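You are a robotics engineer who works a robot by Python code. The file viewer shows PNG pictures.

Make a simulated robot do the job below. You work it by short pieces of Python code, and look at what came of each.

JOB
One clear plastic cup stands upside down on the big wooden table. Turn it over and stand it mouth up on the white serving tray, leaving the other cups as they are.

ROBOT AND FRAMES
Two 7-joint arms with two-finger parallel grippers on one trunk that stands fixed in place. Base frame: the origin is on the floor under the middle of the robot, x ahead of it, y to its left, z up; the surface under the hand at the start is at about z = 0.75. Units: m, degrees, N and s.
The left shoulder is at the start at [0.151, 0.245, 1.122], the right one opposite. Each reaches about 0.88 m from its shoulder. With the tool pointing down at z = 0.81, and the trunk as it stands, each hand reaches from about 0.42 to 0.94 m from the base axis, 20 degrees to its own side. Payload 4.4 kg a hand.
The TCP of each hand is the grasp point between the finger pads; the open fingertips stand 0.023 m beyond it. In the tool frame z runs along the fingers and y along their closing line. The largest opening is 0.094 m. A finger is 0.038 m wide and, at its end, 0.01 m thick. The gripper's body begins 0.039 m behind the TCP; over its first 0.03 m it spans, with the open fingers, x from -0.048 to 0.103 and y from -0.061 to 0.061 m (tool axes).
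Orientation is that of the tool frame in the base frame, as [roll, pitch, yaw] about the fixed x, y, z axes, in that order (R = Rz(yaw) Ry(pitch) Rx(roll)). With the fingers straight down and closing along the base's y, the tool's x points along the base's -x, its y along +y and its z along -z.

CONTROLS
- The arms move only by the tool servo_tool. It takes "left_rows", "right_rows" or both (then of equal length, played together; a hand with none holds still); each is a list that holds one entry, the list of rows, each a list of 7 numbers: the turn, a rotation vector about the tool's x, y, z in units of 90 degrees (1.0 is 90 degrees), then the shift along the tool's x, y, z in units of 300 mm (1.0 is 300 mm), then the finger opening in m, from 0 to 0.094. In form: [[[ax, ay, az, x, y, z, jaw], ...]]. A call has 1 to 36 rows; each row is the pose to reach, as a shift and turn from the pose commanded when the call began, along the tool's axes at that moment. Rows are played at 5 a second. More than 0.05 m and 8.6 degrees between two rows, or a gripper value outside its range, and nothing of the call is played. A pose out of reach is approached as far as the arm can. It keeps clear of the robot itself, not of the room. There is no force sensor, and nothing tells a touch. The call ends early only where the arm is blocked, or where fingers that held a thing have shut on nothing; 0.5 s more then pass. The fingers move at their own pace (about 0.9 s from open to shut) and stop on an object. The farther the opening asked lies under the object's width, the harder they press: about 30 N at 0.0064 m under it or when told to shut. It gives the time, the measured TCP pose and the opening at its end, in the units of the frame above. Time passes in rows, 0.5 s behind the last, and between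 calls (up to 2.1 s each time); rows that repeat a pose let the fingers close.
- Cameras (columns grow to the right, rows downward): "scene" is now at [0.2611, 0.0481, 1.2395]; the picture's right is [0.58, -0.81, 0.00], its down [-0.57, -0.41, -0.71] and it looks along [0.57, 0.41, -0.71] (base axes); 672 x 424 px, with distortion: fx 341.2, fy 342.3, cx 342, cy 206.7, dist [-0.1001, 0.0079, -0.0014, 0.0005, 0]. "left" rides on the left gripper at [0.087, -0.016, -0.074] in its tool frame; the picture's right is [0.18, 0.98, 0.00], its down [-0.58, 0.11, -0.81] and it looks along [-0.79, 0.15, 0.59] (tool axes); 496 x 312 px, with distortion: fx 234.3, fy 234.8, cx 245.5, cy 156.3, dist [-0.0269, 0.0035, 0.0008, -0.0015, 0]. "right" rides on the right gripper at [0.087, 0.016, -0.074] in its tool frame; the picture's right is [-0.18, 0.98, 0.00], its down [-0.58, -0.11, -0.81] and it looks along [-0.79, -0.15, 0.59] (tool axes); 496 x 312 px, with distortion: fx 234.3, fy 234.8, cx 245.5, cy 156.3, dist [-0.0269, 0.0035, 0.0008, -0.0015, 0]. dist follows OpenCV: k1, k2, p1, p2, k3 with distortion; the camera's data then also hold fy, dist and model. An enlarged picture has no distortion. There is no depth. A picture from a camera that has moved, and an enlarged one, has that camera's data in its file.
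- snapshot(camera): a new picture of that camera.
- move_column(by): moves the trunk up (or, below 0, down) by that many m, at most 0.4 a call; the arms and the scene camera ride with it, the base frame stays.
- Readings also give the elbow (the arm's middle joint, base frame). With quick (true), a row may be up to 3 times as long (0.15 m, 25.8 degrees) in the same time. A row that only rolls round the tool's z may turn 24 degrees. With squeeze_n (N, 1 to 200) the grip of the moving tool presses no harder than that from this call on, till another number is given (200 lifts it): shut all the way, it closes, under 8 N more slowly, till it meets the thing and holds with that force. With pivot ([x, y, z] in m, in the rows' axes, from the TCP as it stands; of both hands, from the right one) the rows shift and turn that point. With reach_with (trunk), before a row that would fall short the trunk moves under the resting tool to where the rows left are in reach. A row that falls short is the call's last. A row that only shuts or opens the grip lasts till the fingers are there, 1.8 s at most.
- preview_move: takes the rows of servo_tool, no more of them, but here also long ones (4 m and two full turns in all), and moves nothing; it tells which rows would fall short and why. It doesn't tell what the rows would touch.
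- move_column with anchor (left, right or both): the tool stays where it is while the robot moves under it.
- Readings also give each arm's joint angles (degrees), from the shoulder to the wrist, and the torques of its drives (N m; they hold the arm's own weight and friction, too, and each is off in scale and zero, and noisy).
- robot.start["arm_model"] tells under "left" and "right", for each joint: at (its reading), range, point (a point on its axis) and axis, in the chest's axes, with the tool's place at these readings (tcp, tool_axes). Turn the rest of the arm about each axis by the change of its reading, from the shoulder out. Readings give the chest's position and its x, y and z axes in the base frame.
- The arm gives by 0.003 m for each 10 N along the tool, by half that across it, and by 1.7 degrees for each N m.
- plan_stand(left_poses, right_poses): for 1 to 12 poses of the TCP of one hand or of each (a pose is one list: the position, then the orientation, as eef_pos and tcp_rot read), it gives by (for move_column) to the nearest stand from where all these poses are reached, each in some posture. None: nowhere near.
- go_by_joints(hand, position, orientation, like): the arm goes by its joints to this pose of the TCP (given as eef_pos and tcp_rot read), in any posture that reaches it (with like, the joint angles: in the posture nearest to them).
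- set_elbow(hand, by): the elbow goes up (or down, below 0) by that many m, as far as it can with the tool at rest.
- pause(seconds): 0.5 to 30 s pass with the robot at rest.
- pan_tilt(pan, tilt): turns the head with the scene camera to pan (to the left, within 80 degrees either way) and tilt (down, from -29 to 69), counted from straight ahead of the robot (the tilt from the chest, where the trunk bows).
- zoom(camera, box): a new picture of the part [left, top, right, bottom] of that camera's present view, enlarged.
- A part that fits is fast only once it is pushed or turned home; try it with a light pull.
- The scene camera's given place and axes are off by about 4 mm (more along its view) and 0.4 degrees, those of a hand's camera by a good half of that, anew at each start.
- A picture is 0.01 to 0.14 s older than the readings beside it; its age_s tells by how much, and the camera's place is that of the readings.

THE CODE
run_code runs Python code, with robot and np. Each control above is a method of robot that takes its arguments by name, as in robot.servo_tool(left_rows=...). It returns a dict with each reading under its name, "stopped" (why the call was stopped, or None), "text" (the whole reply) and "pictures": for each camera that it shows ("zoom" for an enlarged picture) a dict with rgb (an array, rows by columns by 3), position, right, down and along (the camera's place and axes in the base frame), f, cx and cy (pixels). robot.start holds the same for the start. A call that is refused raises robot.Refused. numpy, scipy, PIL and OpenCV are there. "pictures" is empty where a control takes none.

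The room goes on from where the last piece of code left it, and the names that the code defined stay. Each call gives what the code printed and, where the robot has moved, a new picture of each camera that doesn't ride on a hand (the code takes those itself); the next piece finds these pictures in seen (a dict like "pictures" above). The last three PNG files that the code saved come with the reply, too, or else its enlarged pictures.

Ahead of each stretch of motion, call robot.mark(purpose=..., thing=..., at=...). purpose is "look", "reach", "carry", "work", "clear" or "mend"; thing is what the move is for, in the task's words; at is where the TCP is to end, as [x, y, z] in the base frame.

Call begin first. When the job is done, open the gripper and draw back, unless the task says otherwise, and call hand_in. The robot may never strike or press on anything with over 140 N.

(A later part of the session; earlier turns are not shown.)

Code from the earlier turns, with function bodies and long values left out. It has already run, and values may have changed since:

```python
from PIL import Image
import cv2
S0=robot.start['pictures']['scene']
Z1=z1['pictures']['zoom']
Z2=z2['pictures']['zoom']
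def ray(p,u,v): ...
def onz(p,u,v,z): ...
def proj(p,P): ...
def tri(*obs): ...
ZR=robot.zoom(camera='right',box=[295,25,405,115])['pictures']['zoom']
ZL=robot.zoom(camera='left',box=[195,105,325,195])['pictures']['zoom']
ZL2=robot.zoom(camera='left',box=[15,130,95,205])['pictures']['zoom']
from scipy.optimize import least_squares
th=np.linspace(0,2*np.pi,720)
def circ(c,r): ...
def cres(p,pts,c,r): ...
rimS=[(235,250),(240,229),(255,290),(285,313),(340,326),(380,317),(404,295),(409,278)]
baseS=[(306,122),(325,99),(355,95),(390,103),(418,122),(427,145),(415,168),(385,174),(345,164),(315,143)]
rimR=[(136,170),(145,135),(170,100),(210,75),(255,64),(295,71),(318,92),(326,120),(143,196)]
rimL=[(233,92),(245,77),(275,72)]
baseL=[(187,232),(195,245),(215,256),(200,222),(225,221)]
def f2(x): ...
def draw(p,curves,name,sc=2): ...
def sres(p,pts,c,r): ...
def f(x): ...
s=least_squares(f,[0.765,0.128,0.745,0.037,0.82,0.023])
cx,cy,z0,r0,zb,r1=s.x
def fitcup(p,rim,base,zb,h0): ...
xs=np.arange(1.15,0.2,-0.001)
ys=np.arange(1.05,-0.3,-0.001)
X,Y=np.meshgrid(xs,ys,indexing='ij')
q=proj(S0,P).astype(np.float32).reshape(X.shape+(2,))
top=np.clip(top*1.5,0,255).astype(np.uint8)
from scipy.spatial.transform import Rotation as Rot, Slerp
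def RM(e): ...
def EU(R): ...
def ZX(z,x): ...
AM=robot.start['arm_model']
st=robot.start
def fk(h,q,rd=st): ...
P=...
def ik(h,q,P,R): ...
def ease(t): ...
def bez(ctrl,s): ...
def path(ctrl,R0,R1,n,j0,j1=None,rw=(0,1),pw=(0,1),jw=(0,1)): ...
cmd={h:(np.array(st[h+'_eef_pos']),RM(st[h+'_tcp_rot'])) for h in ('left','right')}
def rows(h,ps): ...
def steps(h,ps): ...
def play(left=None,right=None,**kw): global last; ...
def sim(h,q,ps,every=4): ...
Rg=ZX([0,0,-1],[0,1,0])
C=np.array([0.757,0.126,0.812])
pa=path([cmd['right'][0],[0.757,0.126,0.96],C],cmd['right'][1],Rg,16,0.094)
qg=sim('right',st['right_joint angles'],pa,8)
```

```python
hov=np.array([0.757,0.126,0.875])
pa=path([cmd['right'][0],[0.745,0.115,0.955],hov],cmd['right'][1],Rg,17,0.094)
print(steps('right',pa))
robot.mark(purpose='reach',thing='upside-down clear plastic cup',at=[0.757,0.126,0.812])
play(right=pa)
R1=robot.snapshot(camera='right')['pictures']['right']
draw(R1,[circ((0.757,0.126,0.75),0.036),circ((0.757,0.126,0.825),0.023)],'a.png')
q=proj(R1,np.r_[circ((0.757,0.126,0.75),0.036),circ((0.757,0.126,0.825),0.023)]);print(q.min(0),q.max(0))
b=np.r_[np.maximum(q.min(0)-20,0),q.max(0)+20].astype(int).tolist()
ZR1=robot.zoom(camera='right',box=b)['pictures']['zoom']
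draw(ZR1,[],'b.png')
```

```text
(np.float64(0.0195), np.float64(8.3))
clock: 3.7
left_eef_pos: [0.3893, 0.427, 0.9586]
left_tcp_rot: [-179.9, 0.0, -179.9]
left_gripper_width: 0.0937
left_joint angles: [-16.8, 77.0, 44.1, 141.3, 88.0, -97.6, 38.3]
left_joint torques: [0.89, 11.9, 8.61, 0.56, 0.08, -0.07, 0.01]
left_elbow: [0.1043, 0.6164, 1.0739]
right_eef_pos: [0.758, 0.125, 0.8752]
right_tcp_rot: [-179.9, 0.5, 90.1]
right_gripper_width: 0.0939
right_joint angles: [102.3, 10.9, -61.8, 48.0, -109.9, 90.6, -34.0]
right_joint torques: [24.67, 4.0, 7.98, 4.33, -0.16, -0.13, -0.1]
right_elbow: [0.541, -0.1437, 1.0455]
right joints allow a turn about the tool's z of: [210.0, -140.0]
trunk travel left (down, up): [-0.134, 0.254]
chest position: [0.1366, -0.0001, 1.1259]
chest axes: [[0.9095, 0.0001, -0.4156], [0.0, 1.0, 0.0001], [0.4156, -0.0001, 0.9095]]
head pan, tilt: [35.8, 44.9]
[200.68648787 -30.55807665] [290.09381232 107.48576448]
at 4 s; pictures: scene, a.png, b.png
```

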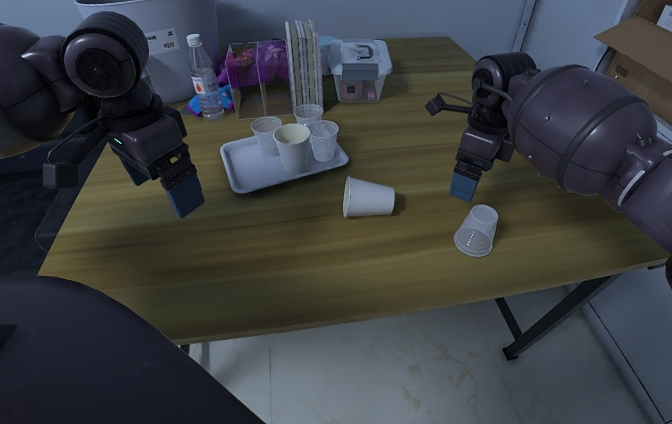

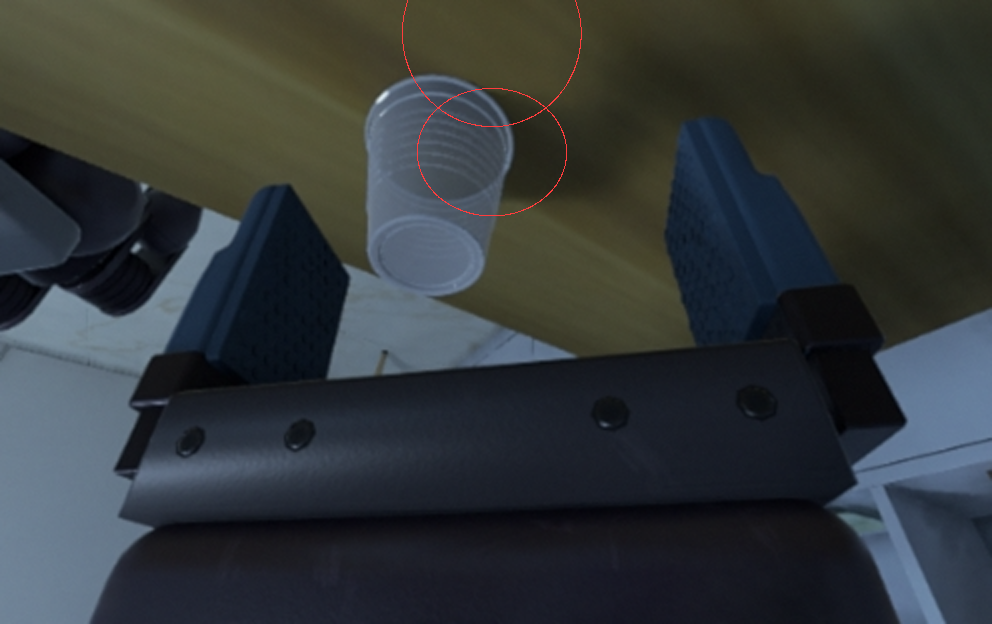

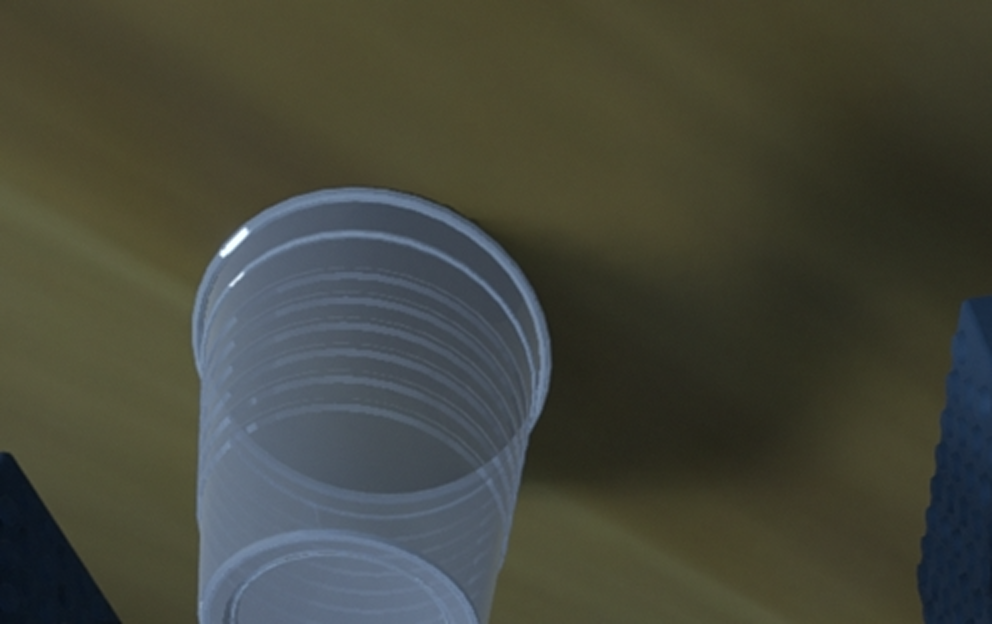

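```python
Z3=robot.zoom(camera='scene',box=[430,185,525,270])['pictures']['zoom']
ZR2=robot.zoom(camera='right',box=[160,28,280,156])['pictures']['zoom']
Z4=robot.zoom(camera='scene',box=[205,90,410,225])['pictures']['zoom']
draw(Z3,[],'a.png');draw(ZR2,[],'b.png');draw(Z4,[],'c.png',1)
```

```text
at 4 s; pictures: a.png, b.png, c.png
```

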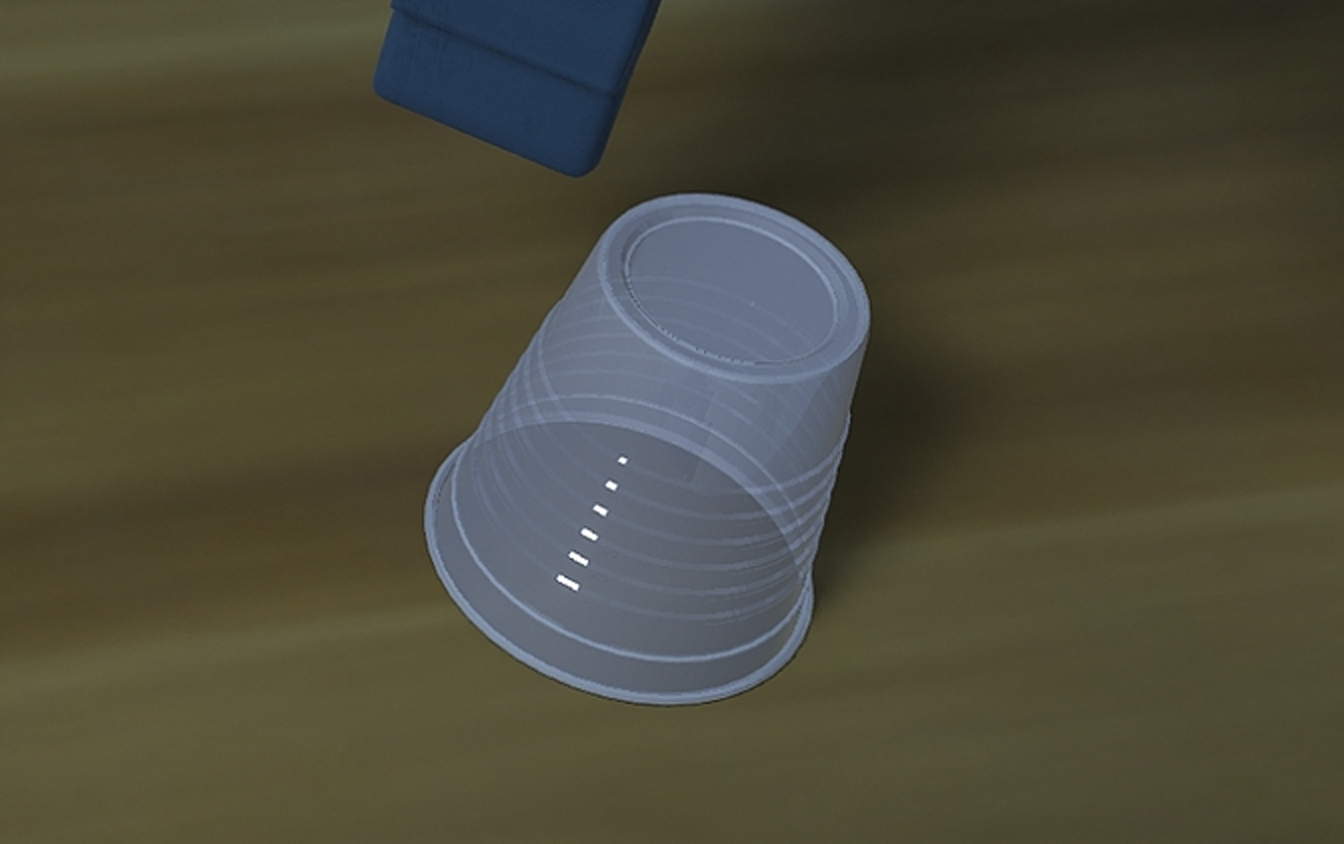

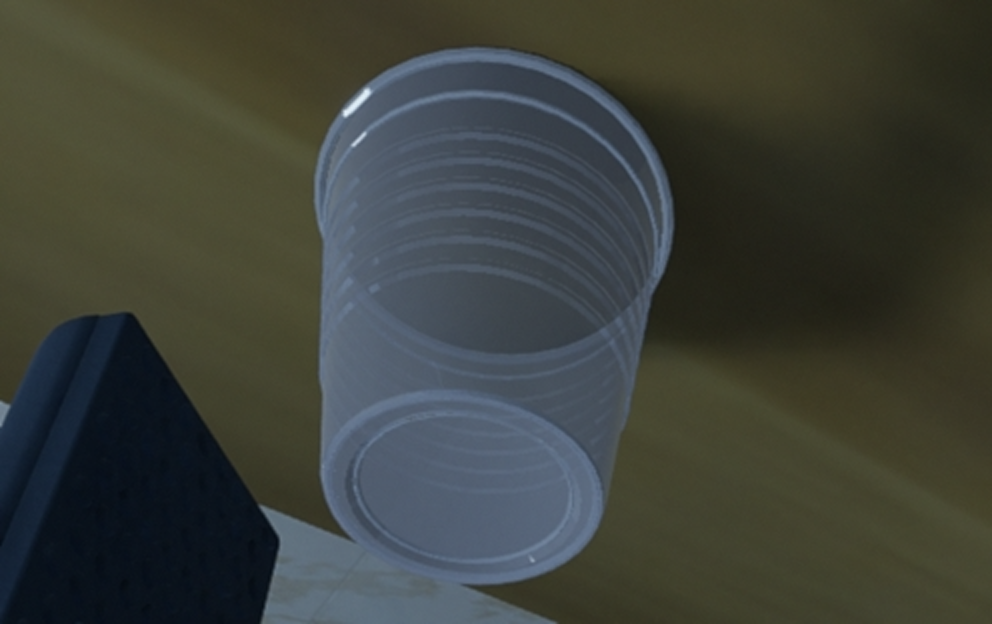

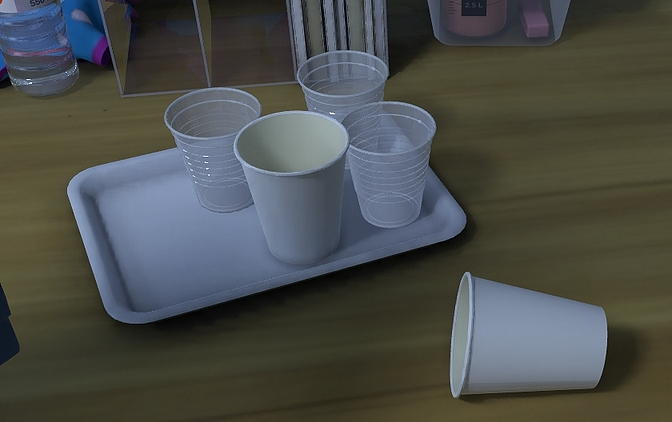

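```python
h2=lambda L:[((u+.5)/2-.5,(v+.5)/2-.5) for u,v in L]
rS=h2([(424,520),(440,468),(445,583),(500,645),(580,688),(670,705),(750,690),(800,645),(814,603)])
bS=h2([(598,258),(625,213),(695,193),(780,212),(845,260),(870,318),(845,362),(770,383),(690,362),(622,312)])
rR=h2([(315,195),(335,120),(400,63),(480,46),(570,66),(640,125),(674,215),(662,275)])
bR=h2([(322,472),(355,417),(440,390),(530,410),(585,455),(602,505),(570,558),(480,584),(400,567),(340,522)])
for z0 in (0.745,0.75,0.755):
  for p,r,b in ((Z3,rS,bS),(ZR2,rR,bR)):
    q=least_squares(lambda x:np.r_[sres(p,r,(x[0],x[1],z0),x[2]),sres(p,b,(x[0],x[1],x[3]),x[4])],[0.74,0.08,0.036,0.825,0.023]);print(z0,q.x.round(4),np.abs(q.fun).max().round(1))
q=least_squares(lambda x:np.concatenate([np.r_[sres(p,r,(x[0],x[1],x[5]),x[2]),sres(p,b,(x[0],x[1],x[3]),x[4])] for p,r,b in ((Z3,rS,bS),(ZR2,rR,bR))]),[0.74,0.08,0.036,0.825,0.023,0.75]);print(q.x.round(4),np.abs(q.fun).max())
# check cameras against the finger pads
def pads(h,rd):
    P=np.array(rd[h+'_eef_pos']);R=RM(rd[h+'_tcp_rot']);w=rd[h+'_gripper_width']/2
    return [P+np.array([[-.019,s*w,-.02],[-.019,s*w,.023],[.019,s*w,.023],[.019,s*w,-.02]])@R.T for s in (1,-1)]+[P+np.array([[-.019,s*w,.023],[-.019,s*(w+.01),.023],[.019,s*(w+.01),.023],[.019,s*w,.023]])@R.T for s in (1,-1)]
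draw(Z3,pads('right',last),'a.png');draw(R1,pads('right',last),'b.png')
```

```text
0.745 [0.7339 0.0828 0.0362 0.8195 0.023 ] 0.5
0.745 [0.7223 0.0808 0.0366 0.8207 0.0232] 0.7
0.75 [0.7291 0.0824 0.0358 0.8237 0.0227] 0.5
0.75 [0.7236 0.0841 0.0357 0.8238 0.0226] 0.7
0.755 [0.7243 0.0821 0.0354 0.828  0.0225] 0.5
0.755 [0.7248 0.0874 0.0348 0.8269 0.0221] 0.7
[0.7254 0.0839 0.0357 0.8257 0.0226 0.7531] 2.632291687091771
at 4 s; pictures: a.png, b.png
```

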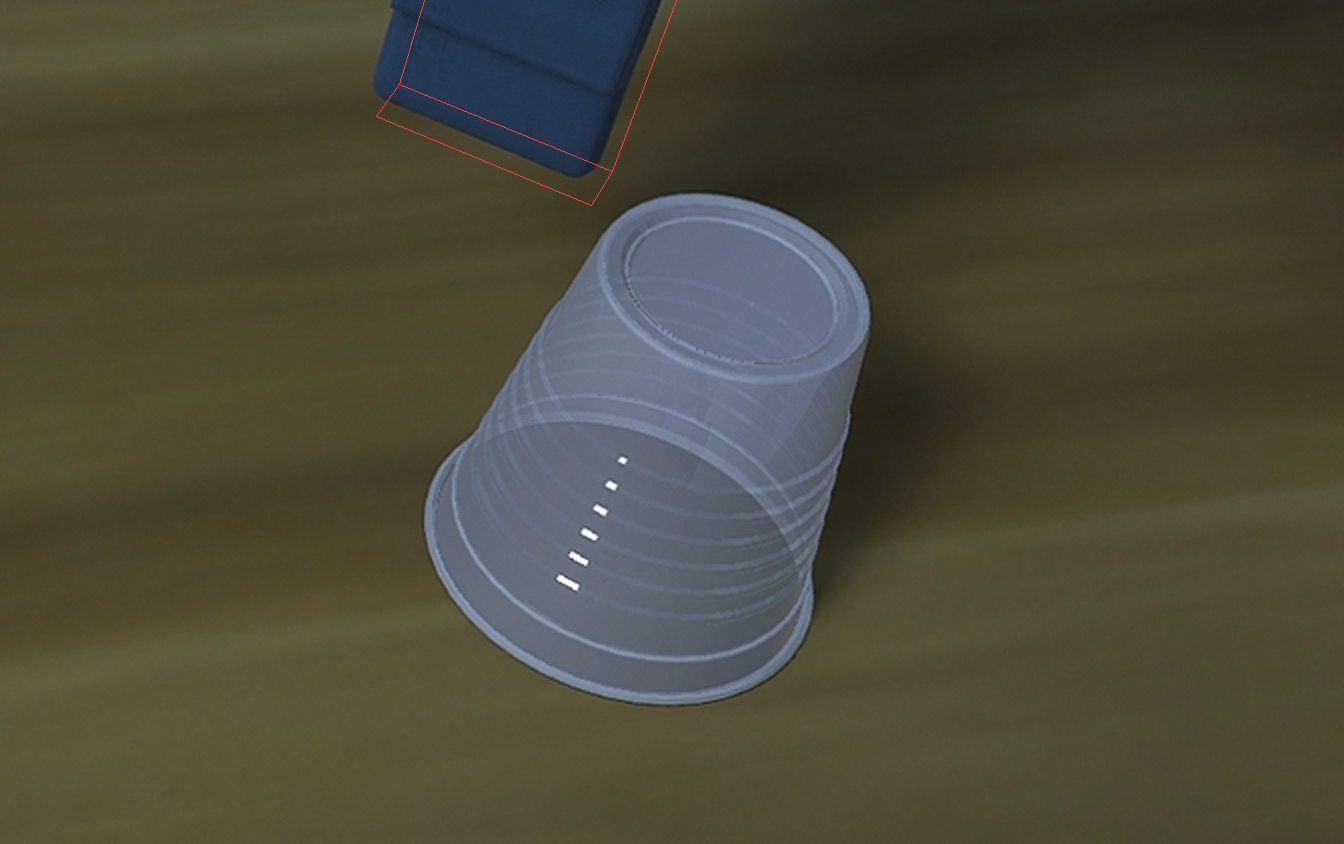

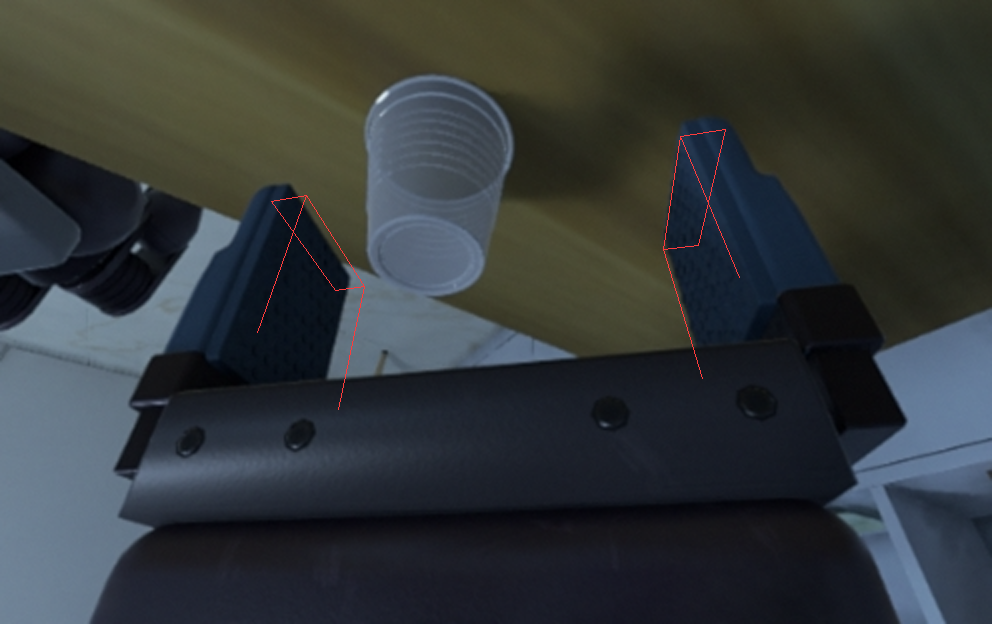

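```python
C=np.array([0.7245,0.0825,0.812])
pa=path([cmd['right'][0],[C[0],C[1],0.875],[C[0],C[1],0.868],C],Rg,Rg,9,0.094)
print(steps('right',pa))
robot.mark(purpose='reach',thing='upside-down clear plastic cup',at=C.tolist())
play(right=pa)
R2=robot.snapshot(camera='right')['pictures']['right']
cc=[circ((0.725,0.082,0.75),0.0357),circ((0.725,0.082,0.824),0.0227)]
draw(R2,cc+pads('right',last),'a.png')
Z5=robot.zoom(camera='scene',box=[425,165,535,270])['pictures']['zoom'];draw(Z5,cc+pads('right',last),'b.png')
```

```text
(np.float64(0.0158), np.float64(0.0))
clock: 6.0
left_eef_pos: [0.3892, 0.427, 0.9587]
left_tcp_rot: [-179.9, 0.0, -179.9]
left_gripper_width: 0.0937
left_joint angles: [-16.8, 77.0, 44.2, 141.3, 88.0, -97.7, 38.3]
left_joint torques: [0.96, 12.33, 8.17, 0.38, 0.03, 0.01, 0.0]
left_elbow: [0.1043, 0.6164, 1.0739]
right_eef_pos: [0.7242, 0.0826, 0.8125]
right_tcp_rot: [180.0, 0.4, 90.2]
right_gripper_width: 0.0939
right_joint angles: [92.8, 17.9, -63.1, 63.1, -113.8, 88.9, -28.5]
right_joint torques: [22.77, 3.49, 9.71, 4.26, -0.17, -0.14, -0.11]
right_elbow: [0.5351, -0.2066, 0.9934]
right joints allow a turn about the tool's z of: [220.0, -140.0]
trunk travel left (down, up): [-0.134, 0.254]
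chest position: [0.1368, -0.0002, 1.1257]
chest axes: [[0.9092, 0.0001, -0.4164], [0.0, 1.0, 0.0002], [0.4164, -0.0001, 0.9092]]
head pan, tilt: [35.8, 44.9]
at 6 s; pictures: scene, a.png, b.png
```

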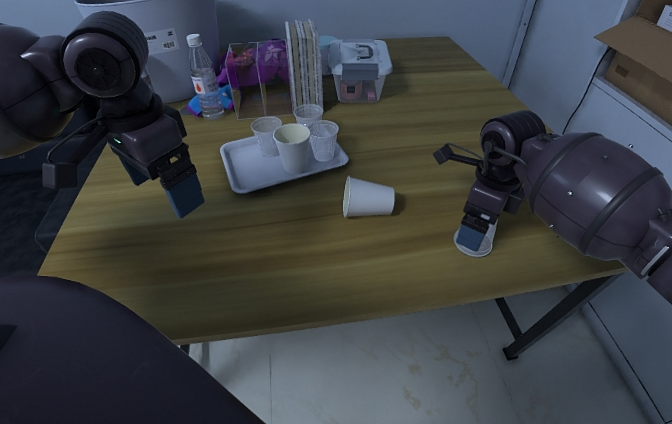

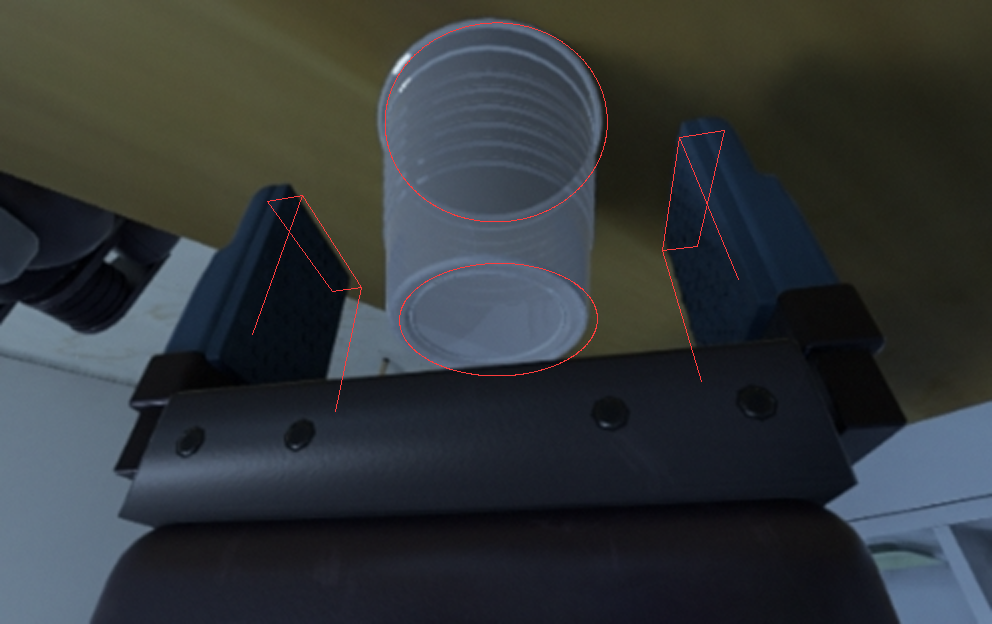

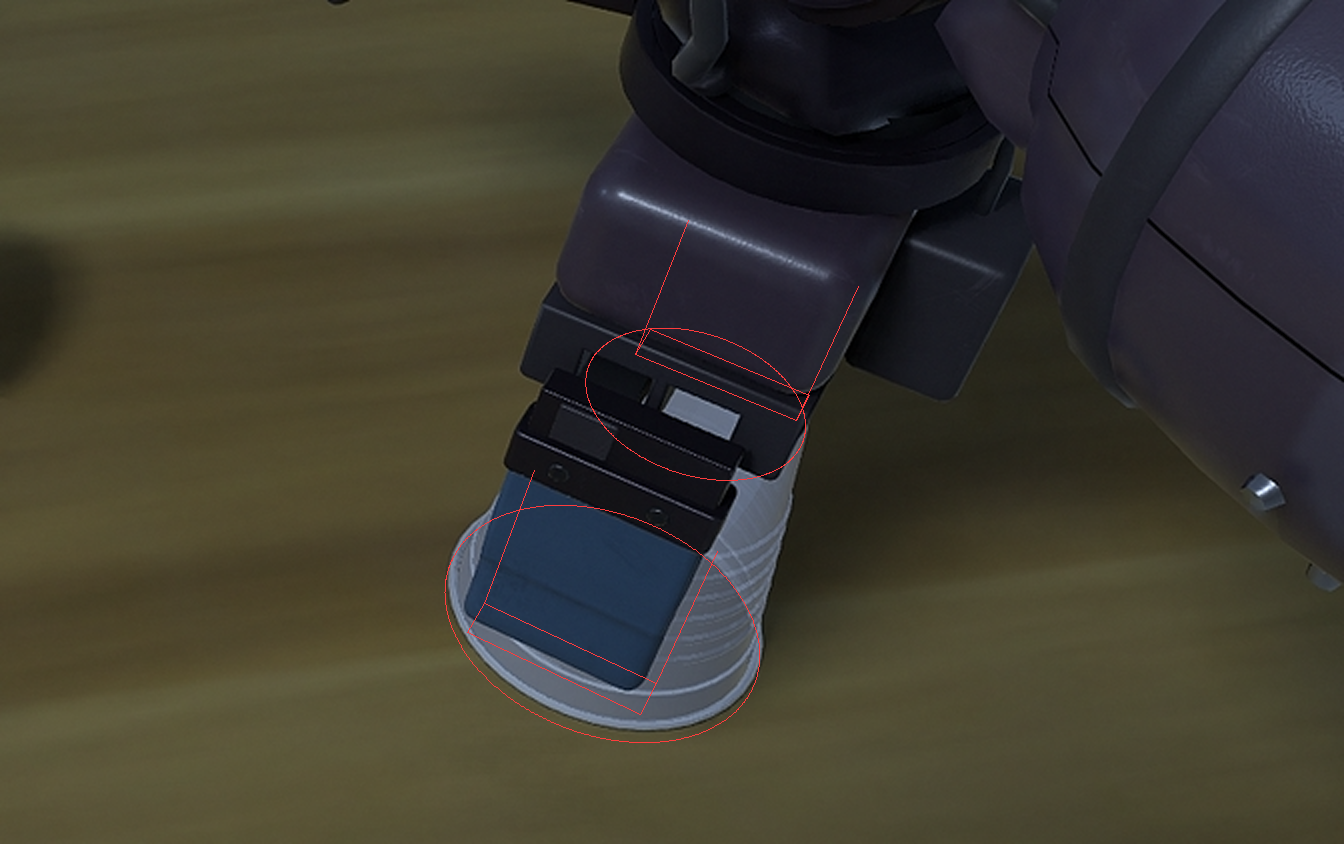

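```python
play(right=[(C,Rg,0.0)],squeeze_n=5)
R3=robot.snapshot(camera='right')['pictures']['right']
draw(R3,cc,'a.png')
```

```text
clock: 9.1
left_eef_pos: [0.3893, 0.4271, 0.9586]
left_tcp_rot: [-179.9, 0.0, -179.9]
left_gripper_width: 0.0937
left_joint angles: [-16.8, 77.0, 44.2, 141.3, 88.0, -97.7, 38.3]
left_joint torques: [1.09, 12.24, 8.43, 0.52, 0.04, 0.0, 0.0]
left_elbow: [0.1043, 0.6164, 1.0739]
right_eef_pos: [0.7243, 0.083, 0.8125]
right_tcp_rot: [-179.9, 0.4, 90.2]
right_gripper_width: 0.0534
right_joint angles: [92.9, 17.9, -63.1, 63.0, -113.8, 88.9, -28.5]
right_joint torques: [21.62, 3.43, 10.15, 4.92, -0.15, -0.09, -0.1]
right_elbow: [0.5327, -0.2073, 0.996]
right joints allow a turn about the tool's z of: [220.0, -140.0]
trunk travel left (down, up): [-0.134, 0.254]
chest position: [0.1368, 0.0, 1.1256]
chest axes: [[0.9092, 0.0, -0.4165], [0.0, 1.0, 0.0], [0.4165, 0.0, 0.9092]]
head pan, tilt: [35.8, 44.9]
at 9 s; pictures: scene, a.png
```

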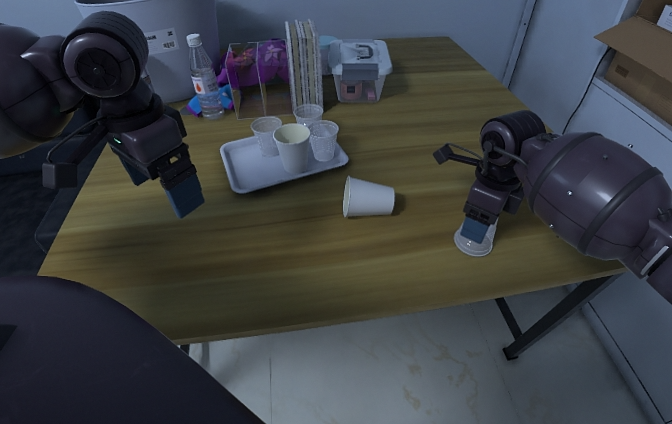

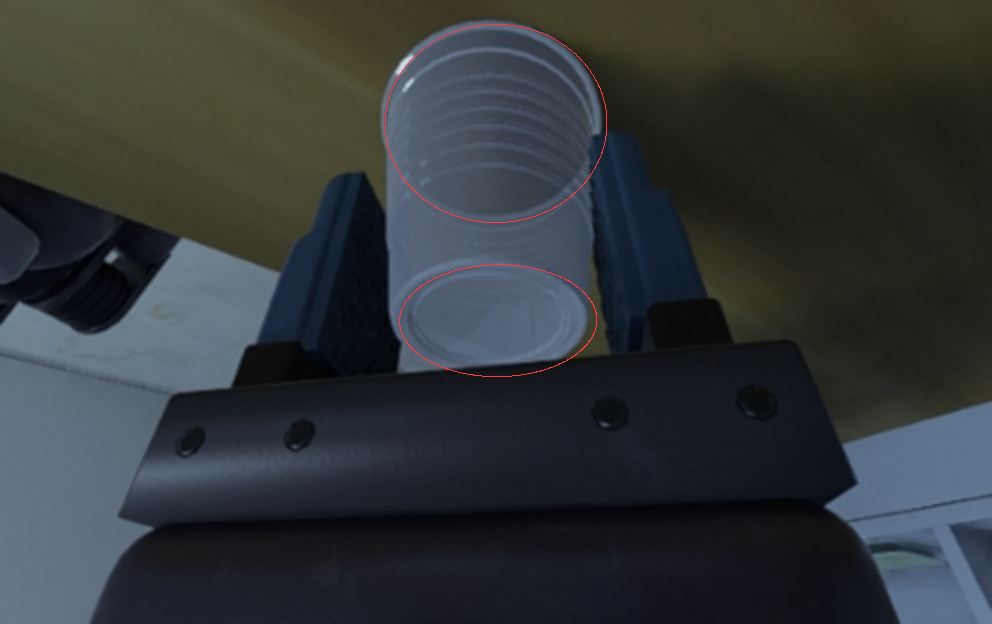

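```python
H=np.array([0.61,0.19,0.99]);ax=np.array([0,1.,0])
Rh=ZX(ax,[0,0,1]);Lh=ZX(-ax,[-1,0,0]);Lpre=H+ax*0.115
pb=path([C,C+[0,0,0.14],H],Rg,Rh,20,0.0,rw=(0.12,1))
pl=path([cmd['left'][0],[0.58,0.43,0.99],Lpre],cmd['left'][1],Lh,20,0.094)
print(steps('right',pb),steps('left',pl))
pv=robot.preview_move(right_rows=rows('right',pb),left_rows=rows('left',pl))['text'];print(pv)
if 'short' not in pv:
    robot.mark(purpose='carry',thing='clear plastic cup',at=H.tolist())
    play(left=pl,right=pb,squeeze_n=5)
    L4=robot.snapshot(camera='left')['pictures']['left'];R4=robot.snapshot(camera='right')['pictures']['right']
    def circ3(c,a,r):
        a=np.array(a,float)/np.linalg.norm(a);u=np.cross(a,[1,0.01,0.02]);u/=np.linalg.norm(u);v=np.cross(a,u)
        return np.array(c)+r*(np.outer(np.cos(th),u)+np.outer(np.sin(th),v))
    Pr=np.array(last['right_eef_pos']);zr=RM(last['right_tcp_rot'])[:,2]
    cc=[circ3(Pr+zr*0.0625,zr,0.0357),circ3(Pr-zr*0.0115,zr,0.0227)]
    S4=robot.snapshot(camera='scene')['pictures']['scene']
    q=proj(S4,np.concatenate(cc+pads('left',last)));b=np.r_[np.maximum(q.min(0)-15,0),q.max(0)+15].astype(int).tolist()
    Z6=robot.zoom(camera='scene',box=b)['pictures']['zoom']
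    draw(Z6,cc+pads('left',last),'a.png');draw(L4,cc+pads('left',last),'b.png');draw(R4,cc+pads('left',last),'c.png')
```

```text
(np.float64(0.0189), np.float64(8.01)) (np.float64(0.0214), np.float64(7.03))
every row is in reach
clock: 13.4
left_eef_pos: [0.6104, 0.3038, 0.99]
left_tcp_rot: [-90.2, -0.1, 179.7]
left_gripper_width: 0.0937
left_joint angles: [34.0, 55.4, 3.9, 100.3, 140.8, -75.1, 18.0]
left_joint torques: [12.2, 16.79, 9.04, 5.61, 0.97, 0.36, 0.05]
left_elbow: [0.2786, 0.5331, 0.9061]
right_eef_pos: [0.6112, 0.19, 0.9896]
right_tcp_rot: [119.1, -89.6, 150.8]
right_gripper_width: 0.0511
right_joint angles: [64.1, 11.4, -32.6, 97.0, -95.3, 42.1, -42.7]
right_joint torques: [16.98, -1.23, 7.25, 8.0, 0.52, -1.1, -0.06]
right_elbow: [0.4288, -0.2304, 0.839]
left joints allow a turn about the tool's z of: [210.0, -170.0]
right joints allow a turn about the tool's z of: [220.0, -130.0]
trunk travel left (down, up): [-0.134, 0.254]
chest position: [0.1365, 0.0, 1.126]
chest axes: [[0.9097, 0.0, -0.4153], [0.0, 1.0, 0.0], [0.4153, 0.0, 0.9097]]
head pan, tilt: [35.8, 44.9]
at 13 s; pictures: scene, a.png, b.png, c.png
```

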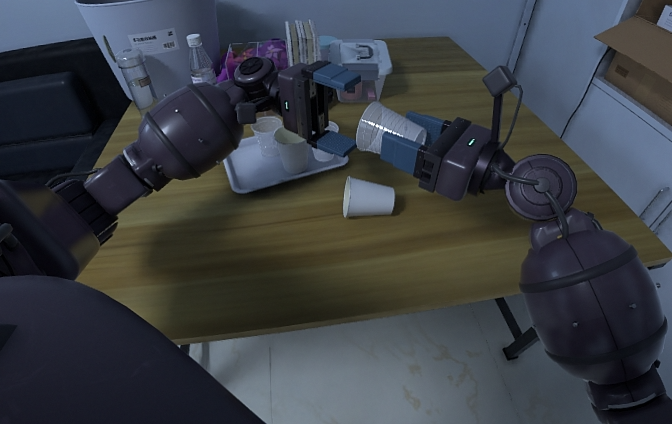

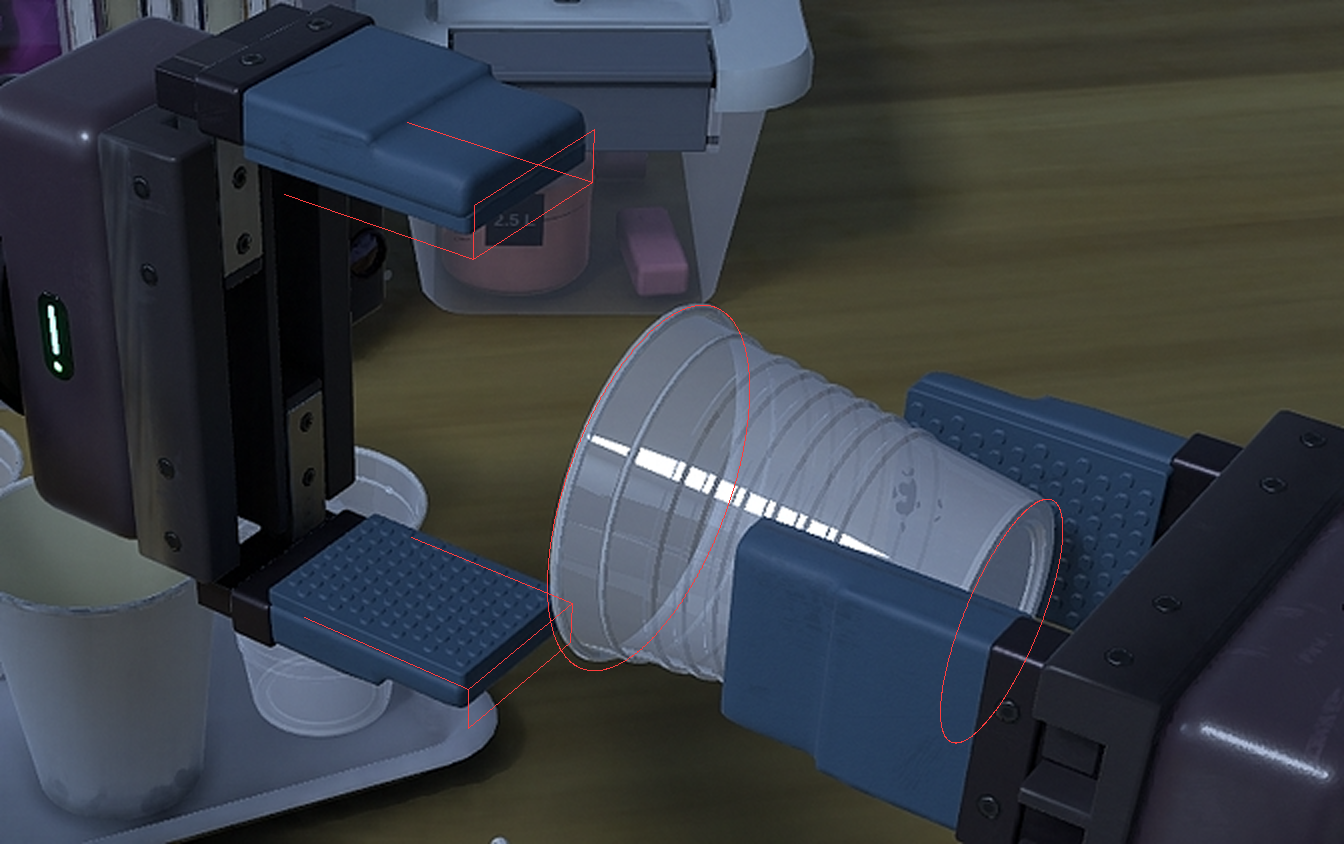

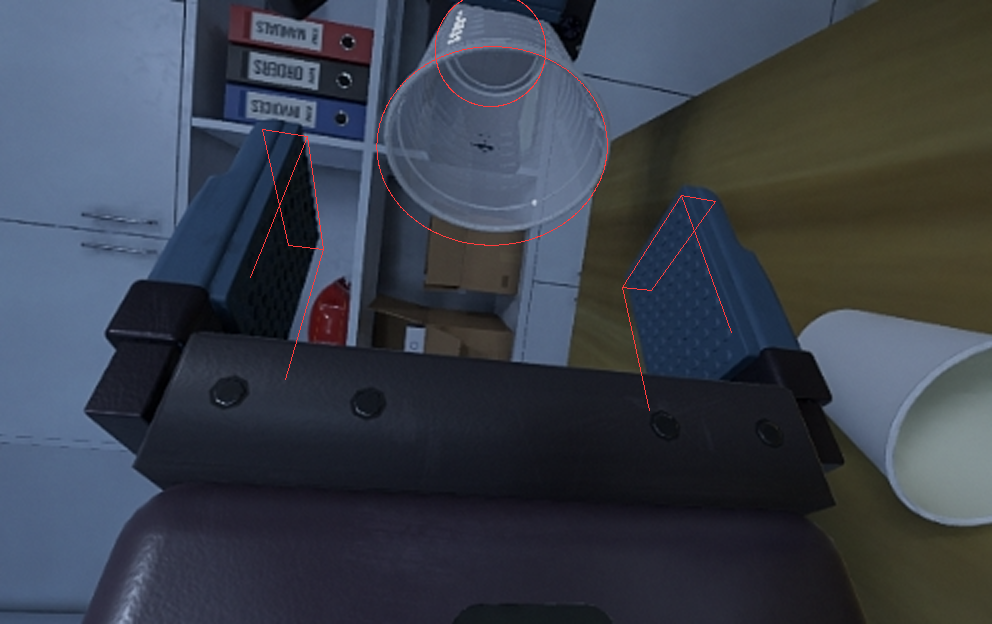

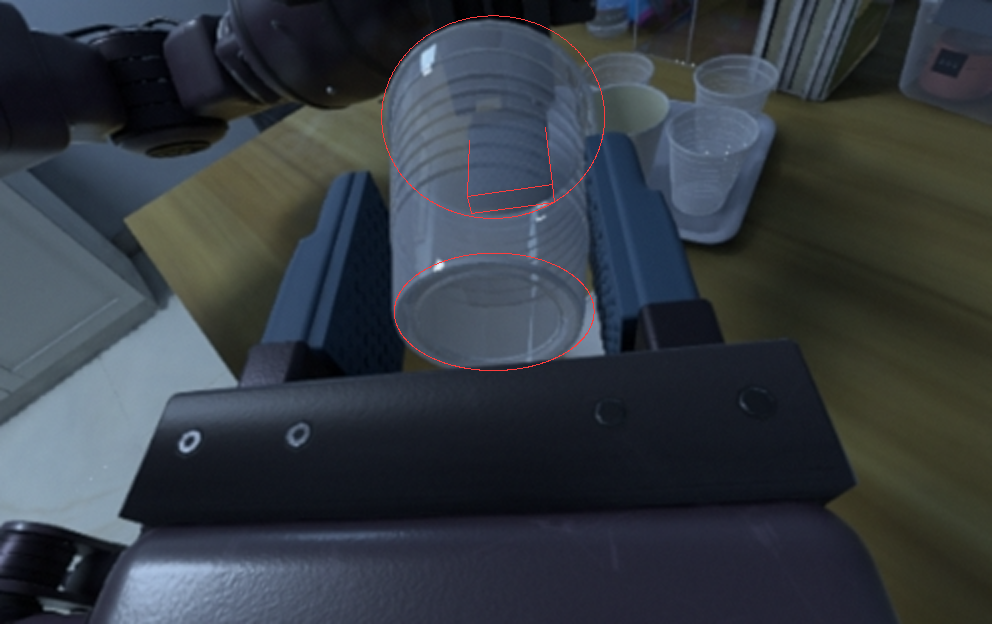

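```python
ZL4=robot.zoom(camera='left',box=[175,0,320,125])['pictures']['zoom']
ZR4=robot.zoom(camera='right',box=[170,0,330,195])['pictures']['zoom']
draw(ZL4,[],'a.png');draw(ZR4,[],'b.png');draw(Z6,[],'c.png')
```

```text
at 13 s; pictures: a.png, b.png, c.png
```

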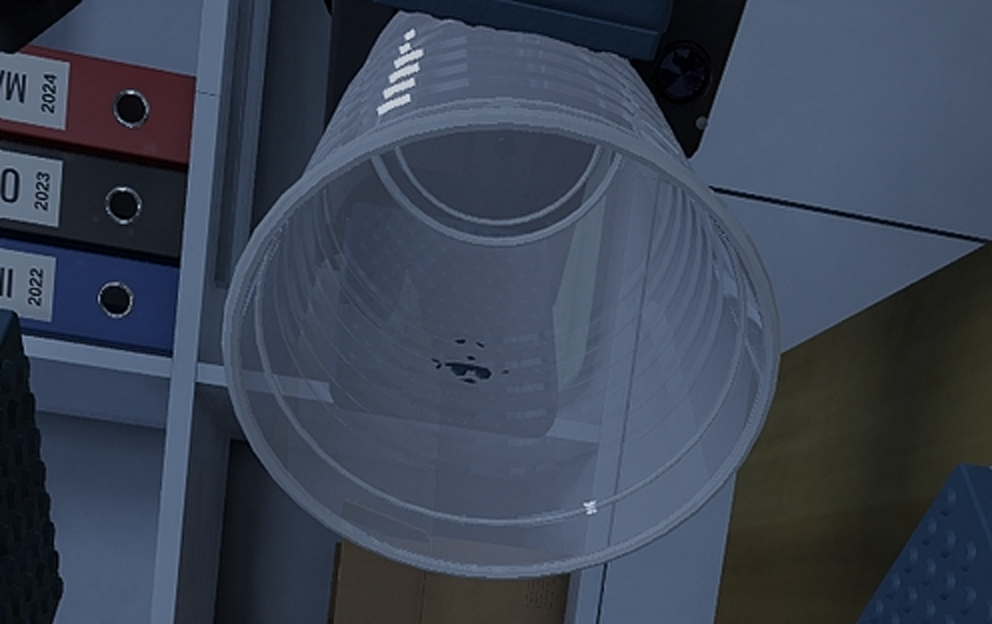

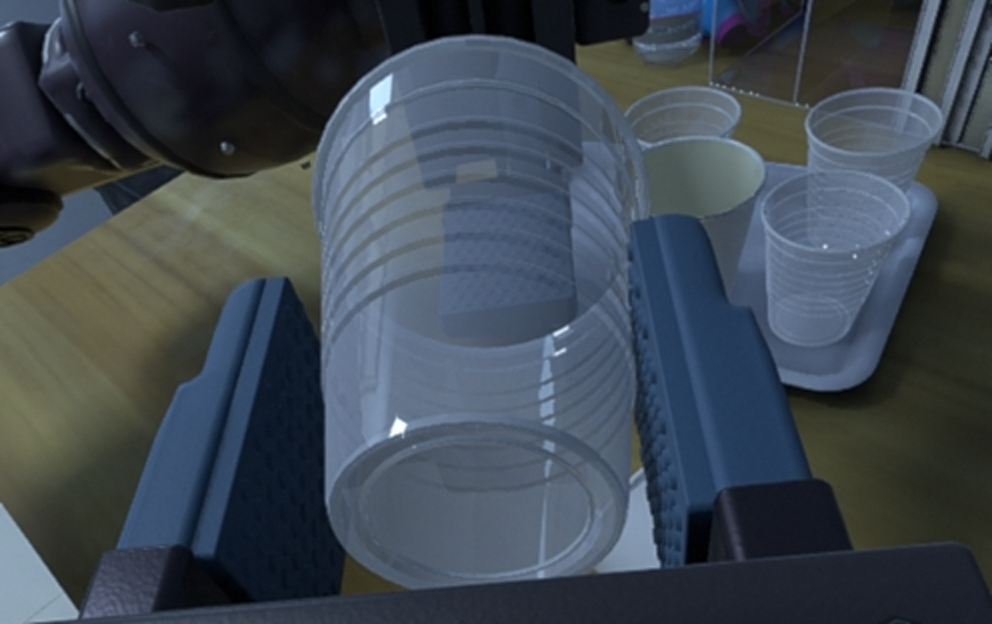

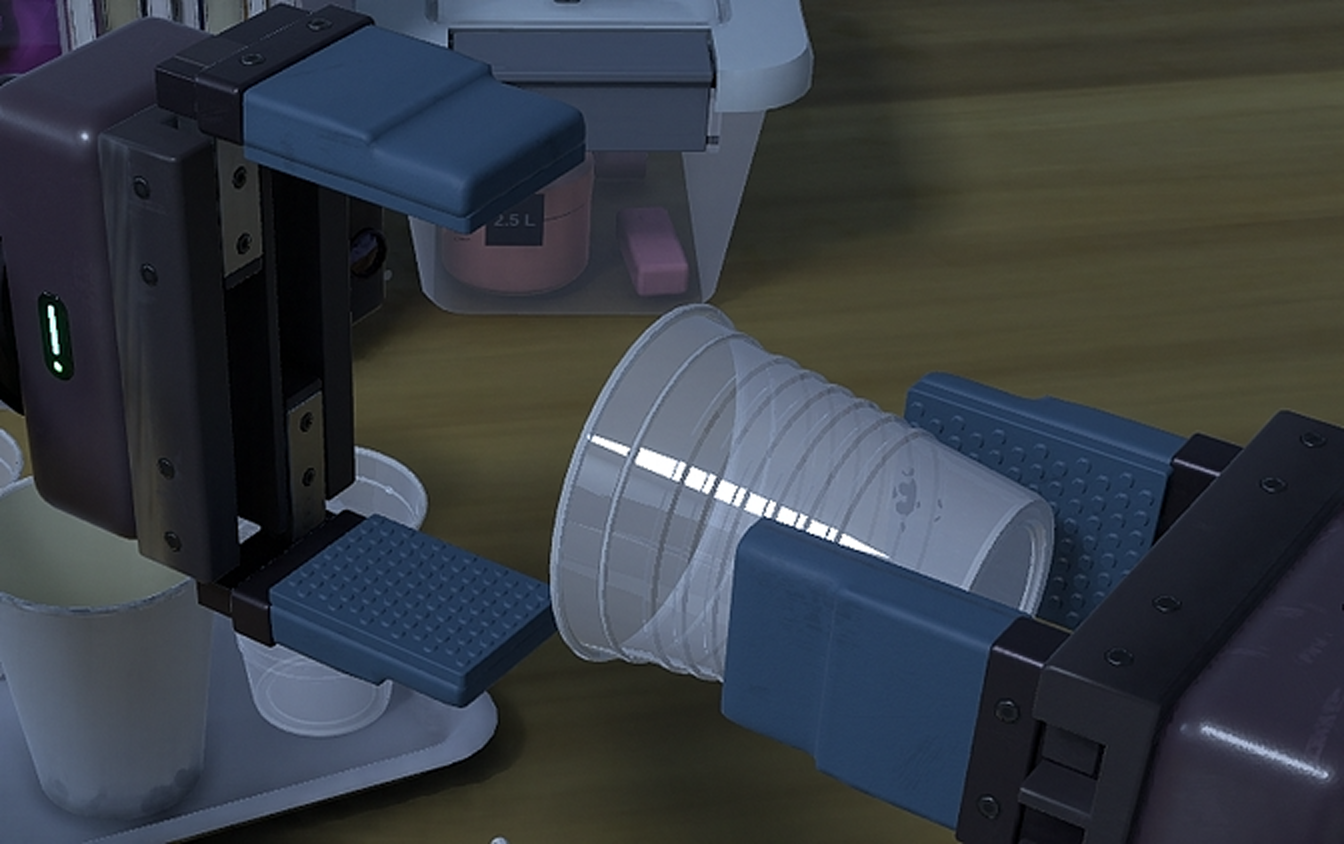

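```python
def ony(p,u,v,y):
    o,d=ray(p,u,v);return o+d*(y-o[1])/d[1]
pts=np.array([ony(ZL4,*t,0.252) for t in h2([(222,335),(250,240),(340,145),(500,108),(650,145),(740,225),(781,350),(740,467),(640,548),(510,579),(360,545),(260,455)])])
print(pts.min(0),pts.max(0),(pts.min(0)+pts.max(0))/2)
Lg=np.array([0.6105,0.2465,0.9887])
robot.mark(purpose='reach',thing='rim of the clear plastic cup',at=Lg.tolist())
play(left=path([Lpre,Lg],Lh,Lh,7,0.094)+[(Lg,Lh,0.094),(Lg,Lh,0.0)],squeeze_n=3)
L5=robot.snapshot(camera='left')['pictures']['left']
Z7=robot.zoom(camera='scene',box=[310,60,450,180])['pictures']['zoom']
draw(L5,[],'a.png');draw(Z7,[],'b.png')
```

```text
[0.57524649 0.252      0.95394041] [0.63986501 0.252      1.02284338] [0.60755575 0.252      0.98839189]
clock: 17.6
left_eef_pos: [0.6095, 0.2462, 0.9893]
left_tcp_rot: [-90.3, -0.1, 179.8]
left_gripper_width: 0.0643
left_joint angles: [36.7, 52.6, -0.8, 105.5, 136.1, -68.1, 21.3]
left_joint torques: [13.57, 14.92, 9.15, 6.17, 1.14, 0.45, 0.03]
left_elbow: [0.2945, 0.5199, 0.8923]
right_eef_pos: [0.6113, 0.1898, 0.9896]
right_tcp_rot: [109.9, -89.6, 159.9]
right_gripper_width: 0.0511
right_joint angles: [64.1, 11.4, -32.6, 97.0, -95.2, 42.1, -42.7]
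right_joint torques: [16.94, -1.52, 6.99, 8.5, 0.33, -0.8, -0.04]
right_elbow: [0.4288, -0.2304, 0.839]
left joints allow a turn about the tool's z of: [210.0, -170.0]
trunk travel left (down, up): [-0.134, 0.254]
chest position: [0.1365, 0.0, 1.126]
chest axes: [[0.9097, 0.0, -0.4153], [0.0, 1.0, 0.0], [0.4153, 0.0, 0.9097]]
head pan, tilt: [35.8, 44.9]
at 18 s; pictures: scene, a.png, b.png
```

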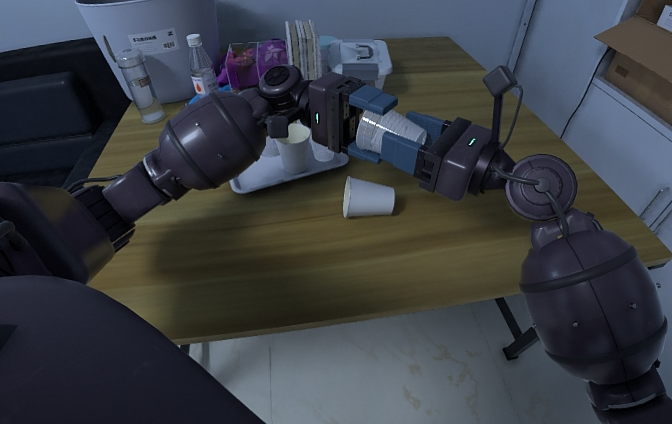

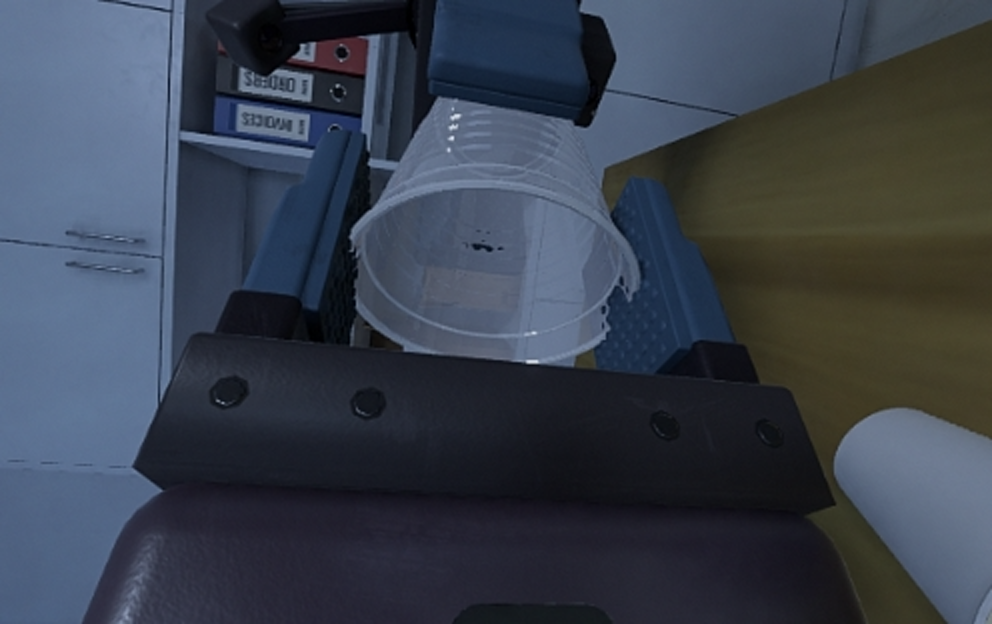

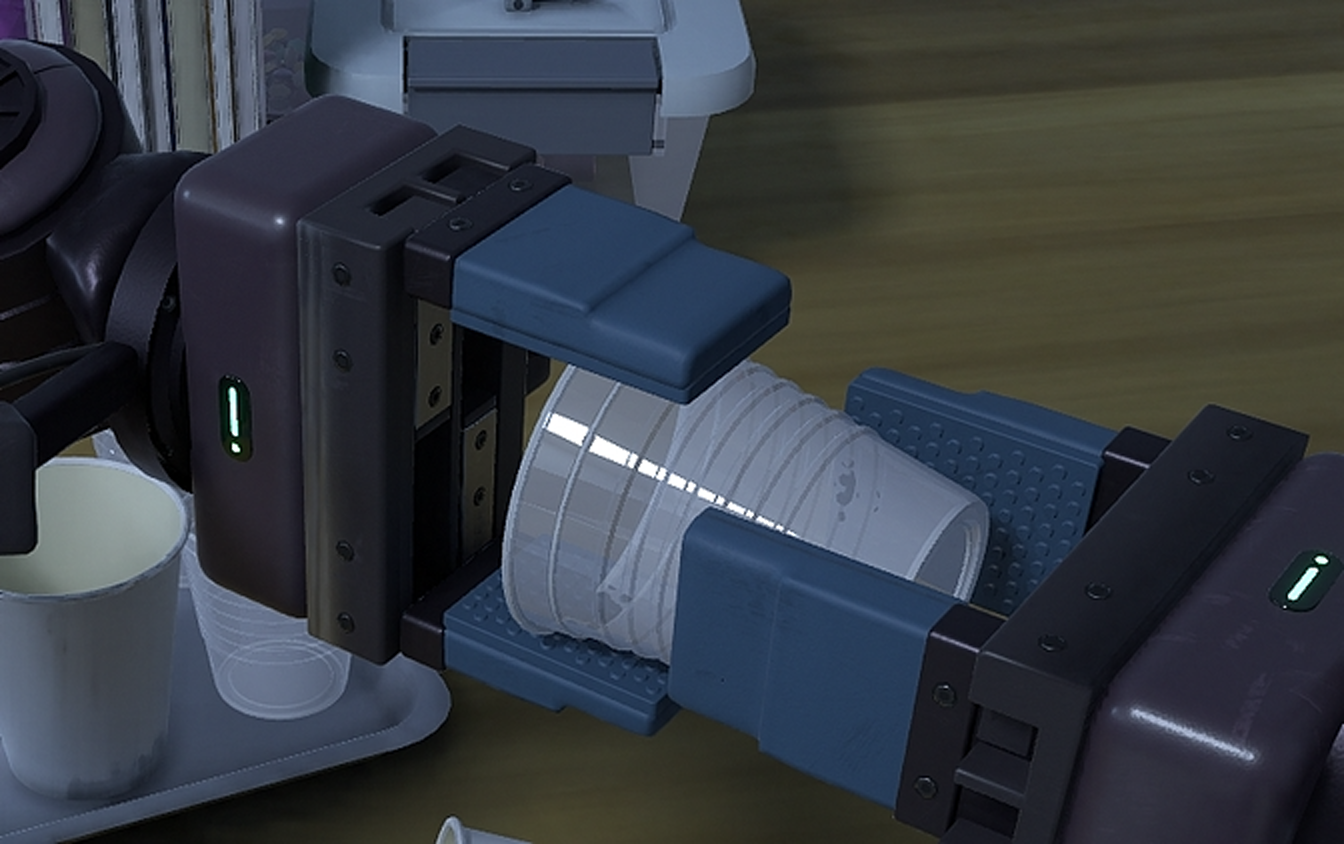

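```python
Hb=H+np.array([0,-0.10,0.0])
robot.mark(purpose='clear',thing='clear plastic cup',at=Hb.tolist())
play(right=[(H,Rh,0.085)]+path([H,Hb],Rh,Rh,7,0.085))
L6=robot.snapshot(camera='left')['pictures']['left']
Z8=robot.zoom(camera='scene',box=[310,60,450,180])['pictures']['zoom']
def cupL(rd,d=0.0):
    P=np.array(rd['left_eef_pos']);z=RM(rd['left_tcp_rot'])[:,2]
    return [circ3(P+z*(d-0.006),z,0.0357),circ3(P+z*(d+0.068),z,0.0227)]
draw(L6,cupL(last),'a.png');draw(Z8,cupL(last)+pads('left',last),'b.png')
```

```text
clock: 20.3
left_eef_pos: [0.6096, 0.2461, 0.9895]
left_tcp_rot: [-90.3, -0.1, 179.8]
left_gripper_width: 0.0626
left_joint angles: [36.7, 52.6, -0.8, 105.4, 136.1, -68.1, 21.3]
left_joint torques: [13.41, 14.72, 8.99, 5.68, 1.01, 0.37, 0.03]
left_elbow: [0.2945, 0.5199, 0.8923]
right_eef_pos: [0.6104, 0.091, 0.9905]
right_tcp_rot: [117.3, -89.6, 152.8]
right_gripper_width: 0.085
right_joint angles: [57.2, 20.7, -26.2, 106.4, -87.9, 47.5, -44.5]
right_joint torques: [15.77, 0.76, 7.58, 7.78, 0.58, -0.88, -0.11]
right_elbow: [0.4089, -0.3021, 0.8315]
right joints allow a turn about the tool's z of: [340.0, -120.0]
trunk travel left (down, up): [-0.134, 0.254]
chest position: [0.1362, 0.0, 1.1263]
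chest axes: [[0.9101, -0.0001, -0.4143], [0.0, 1.0, -0.0001], [0.4143, 0.0, 0.9101]]
head pan, tilt: [35.8, 44.9]
at 20 s; pictures: scene, a.png, b.png
```

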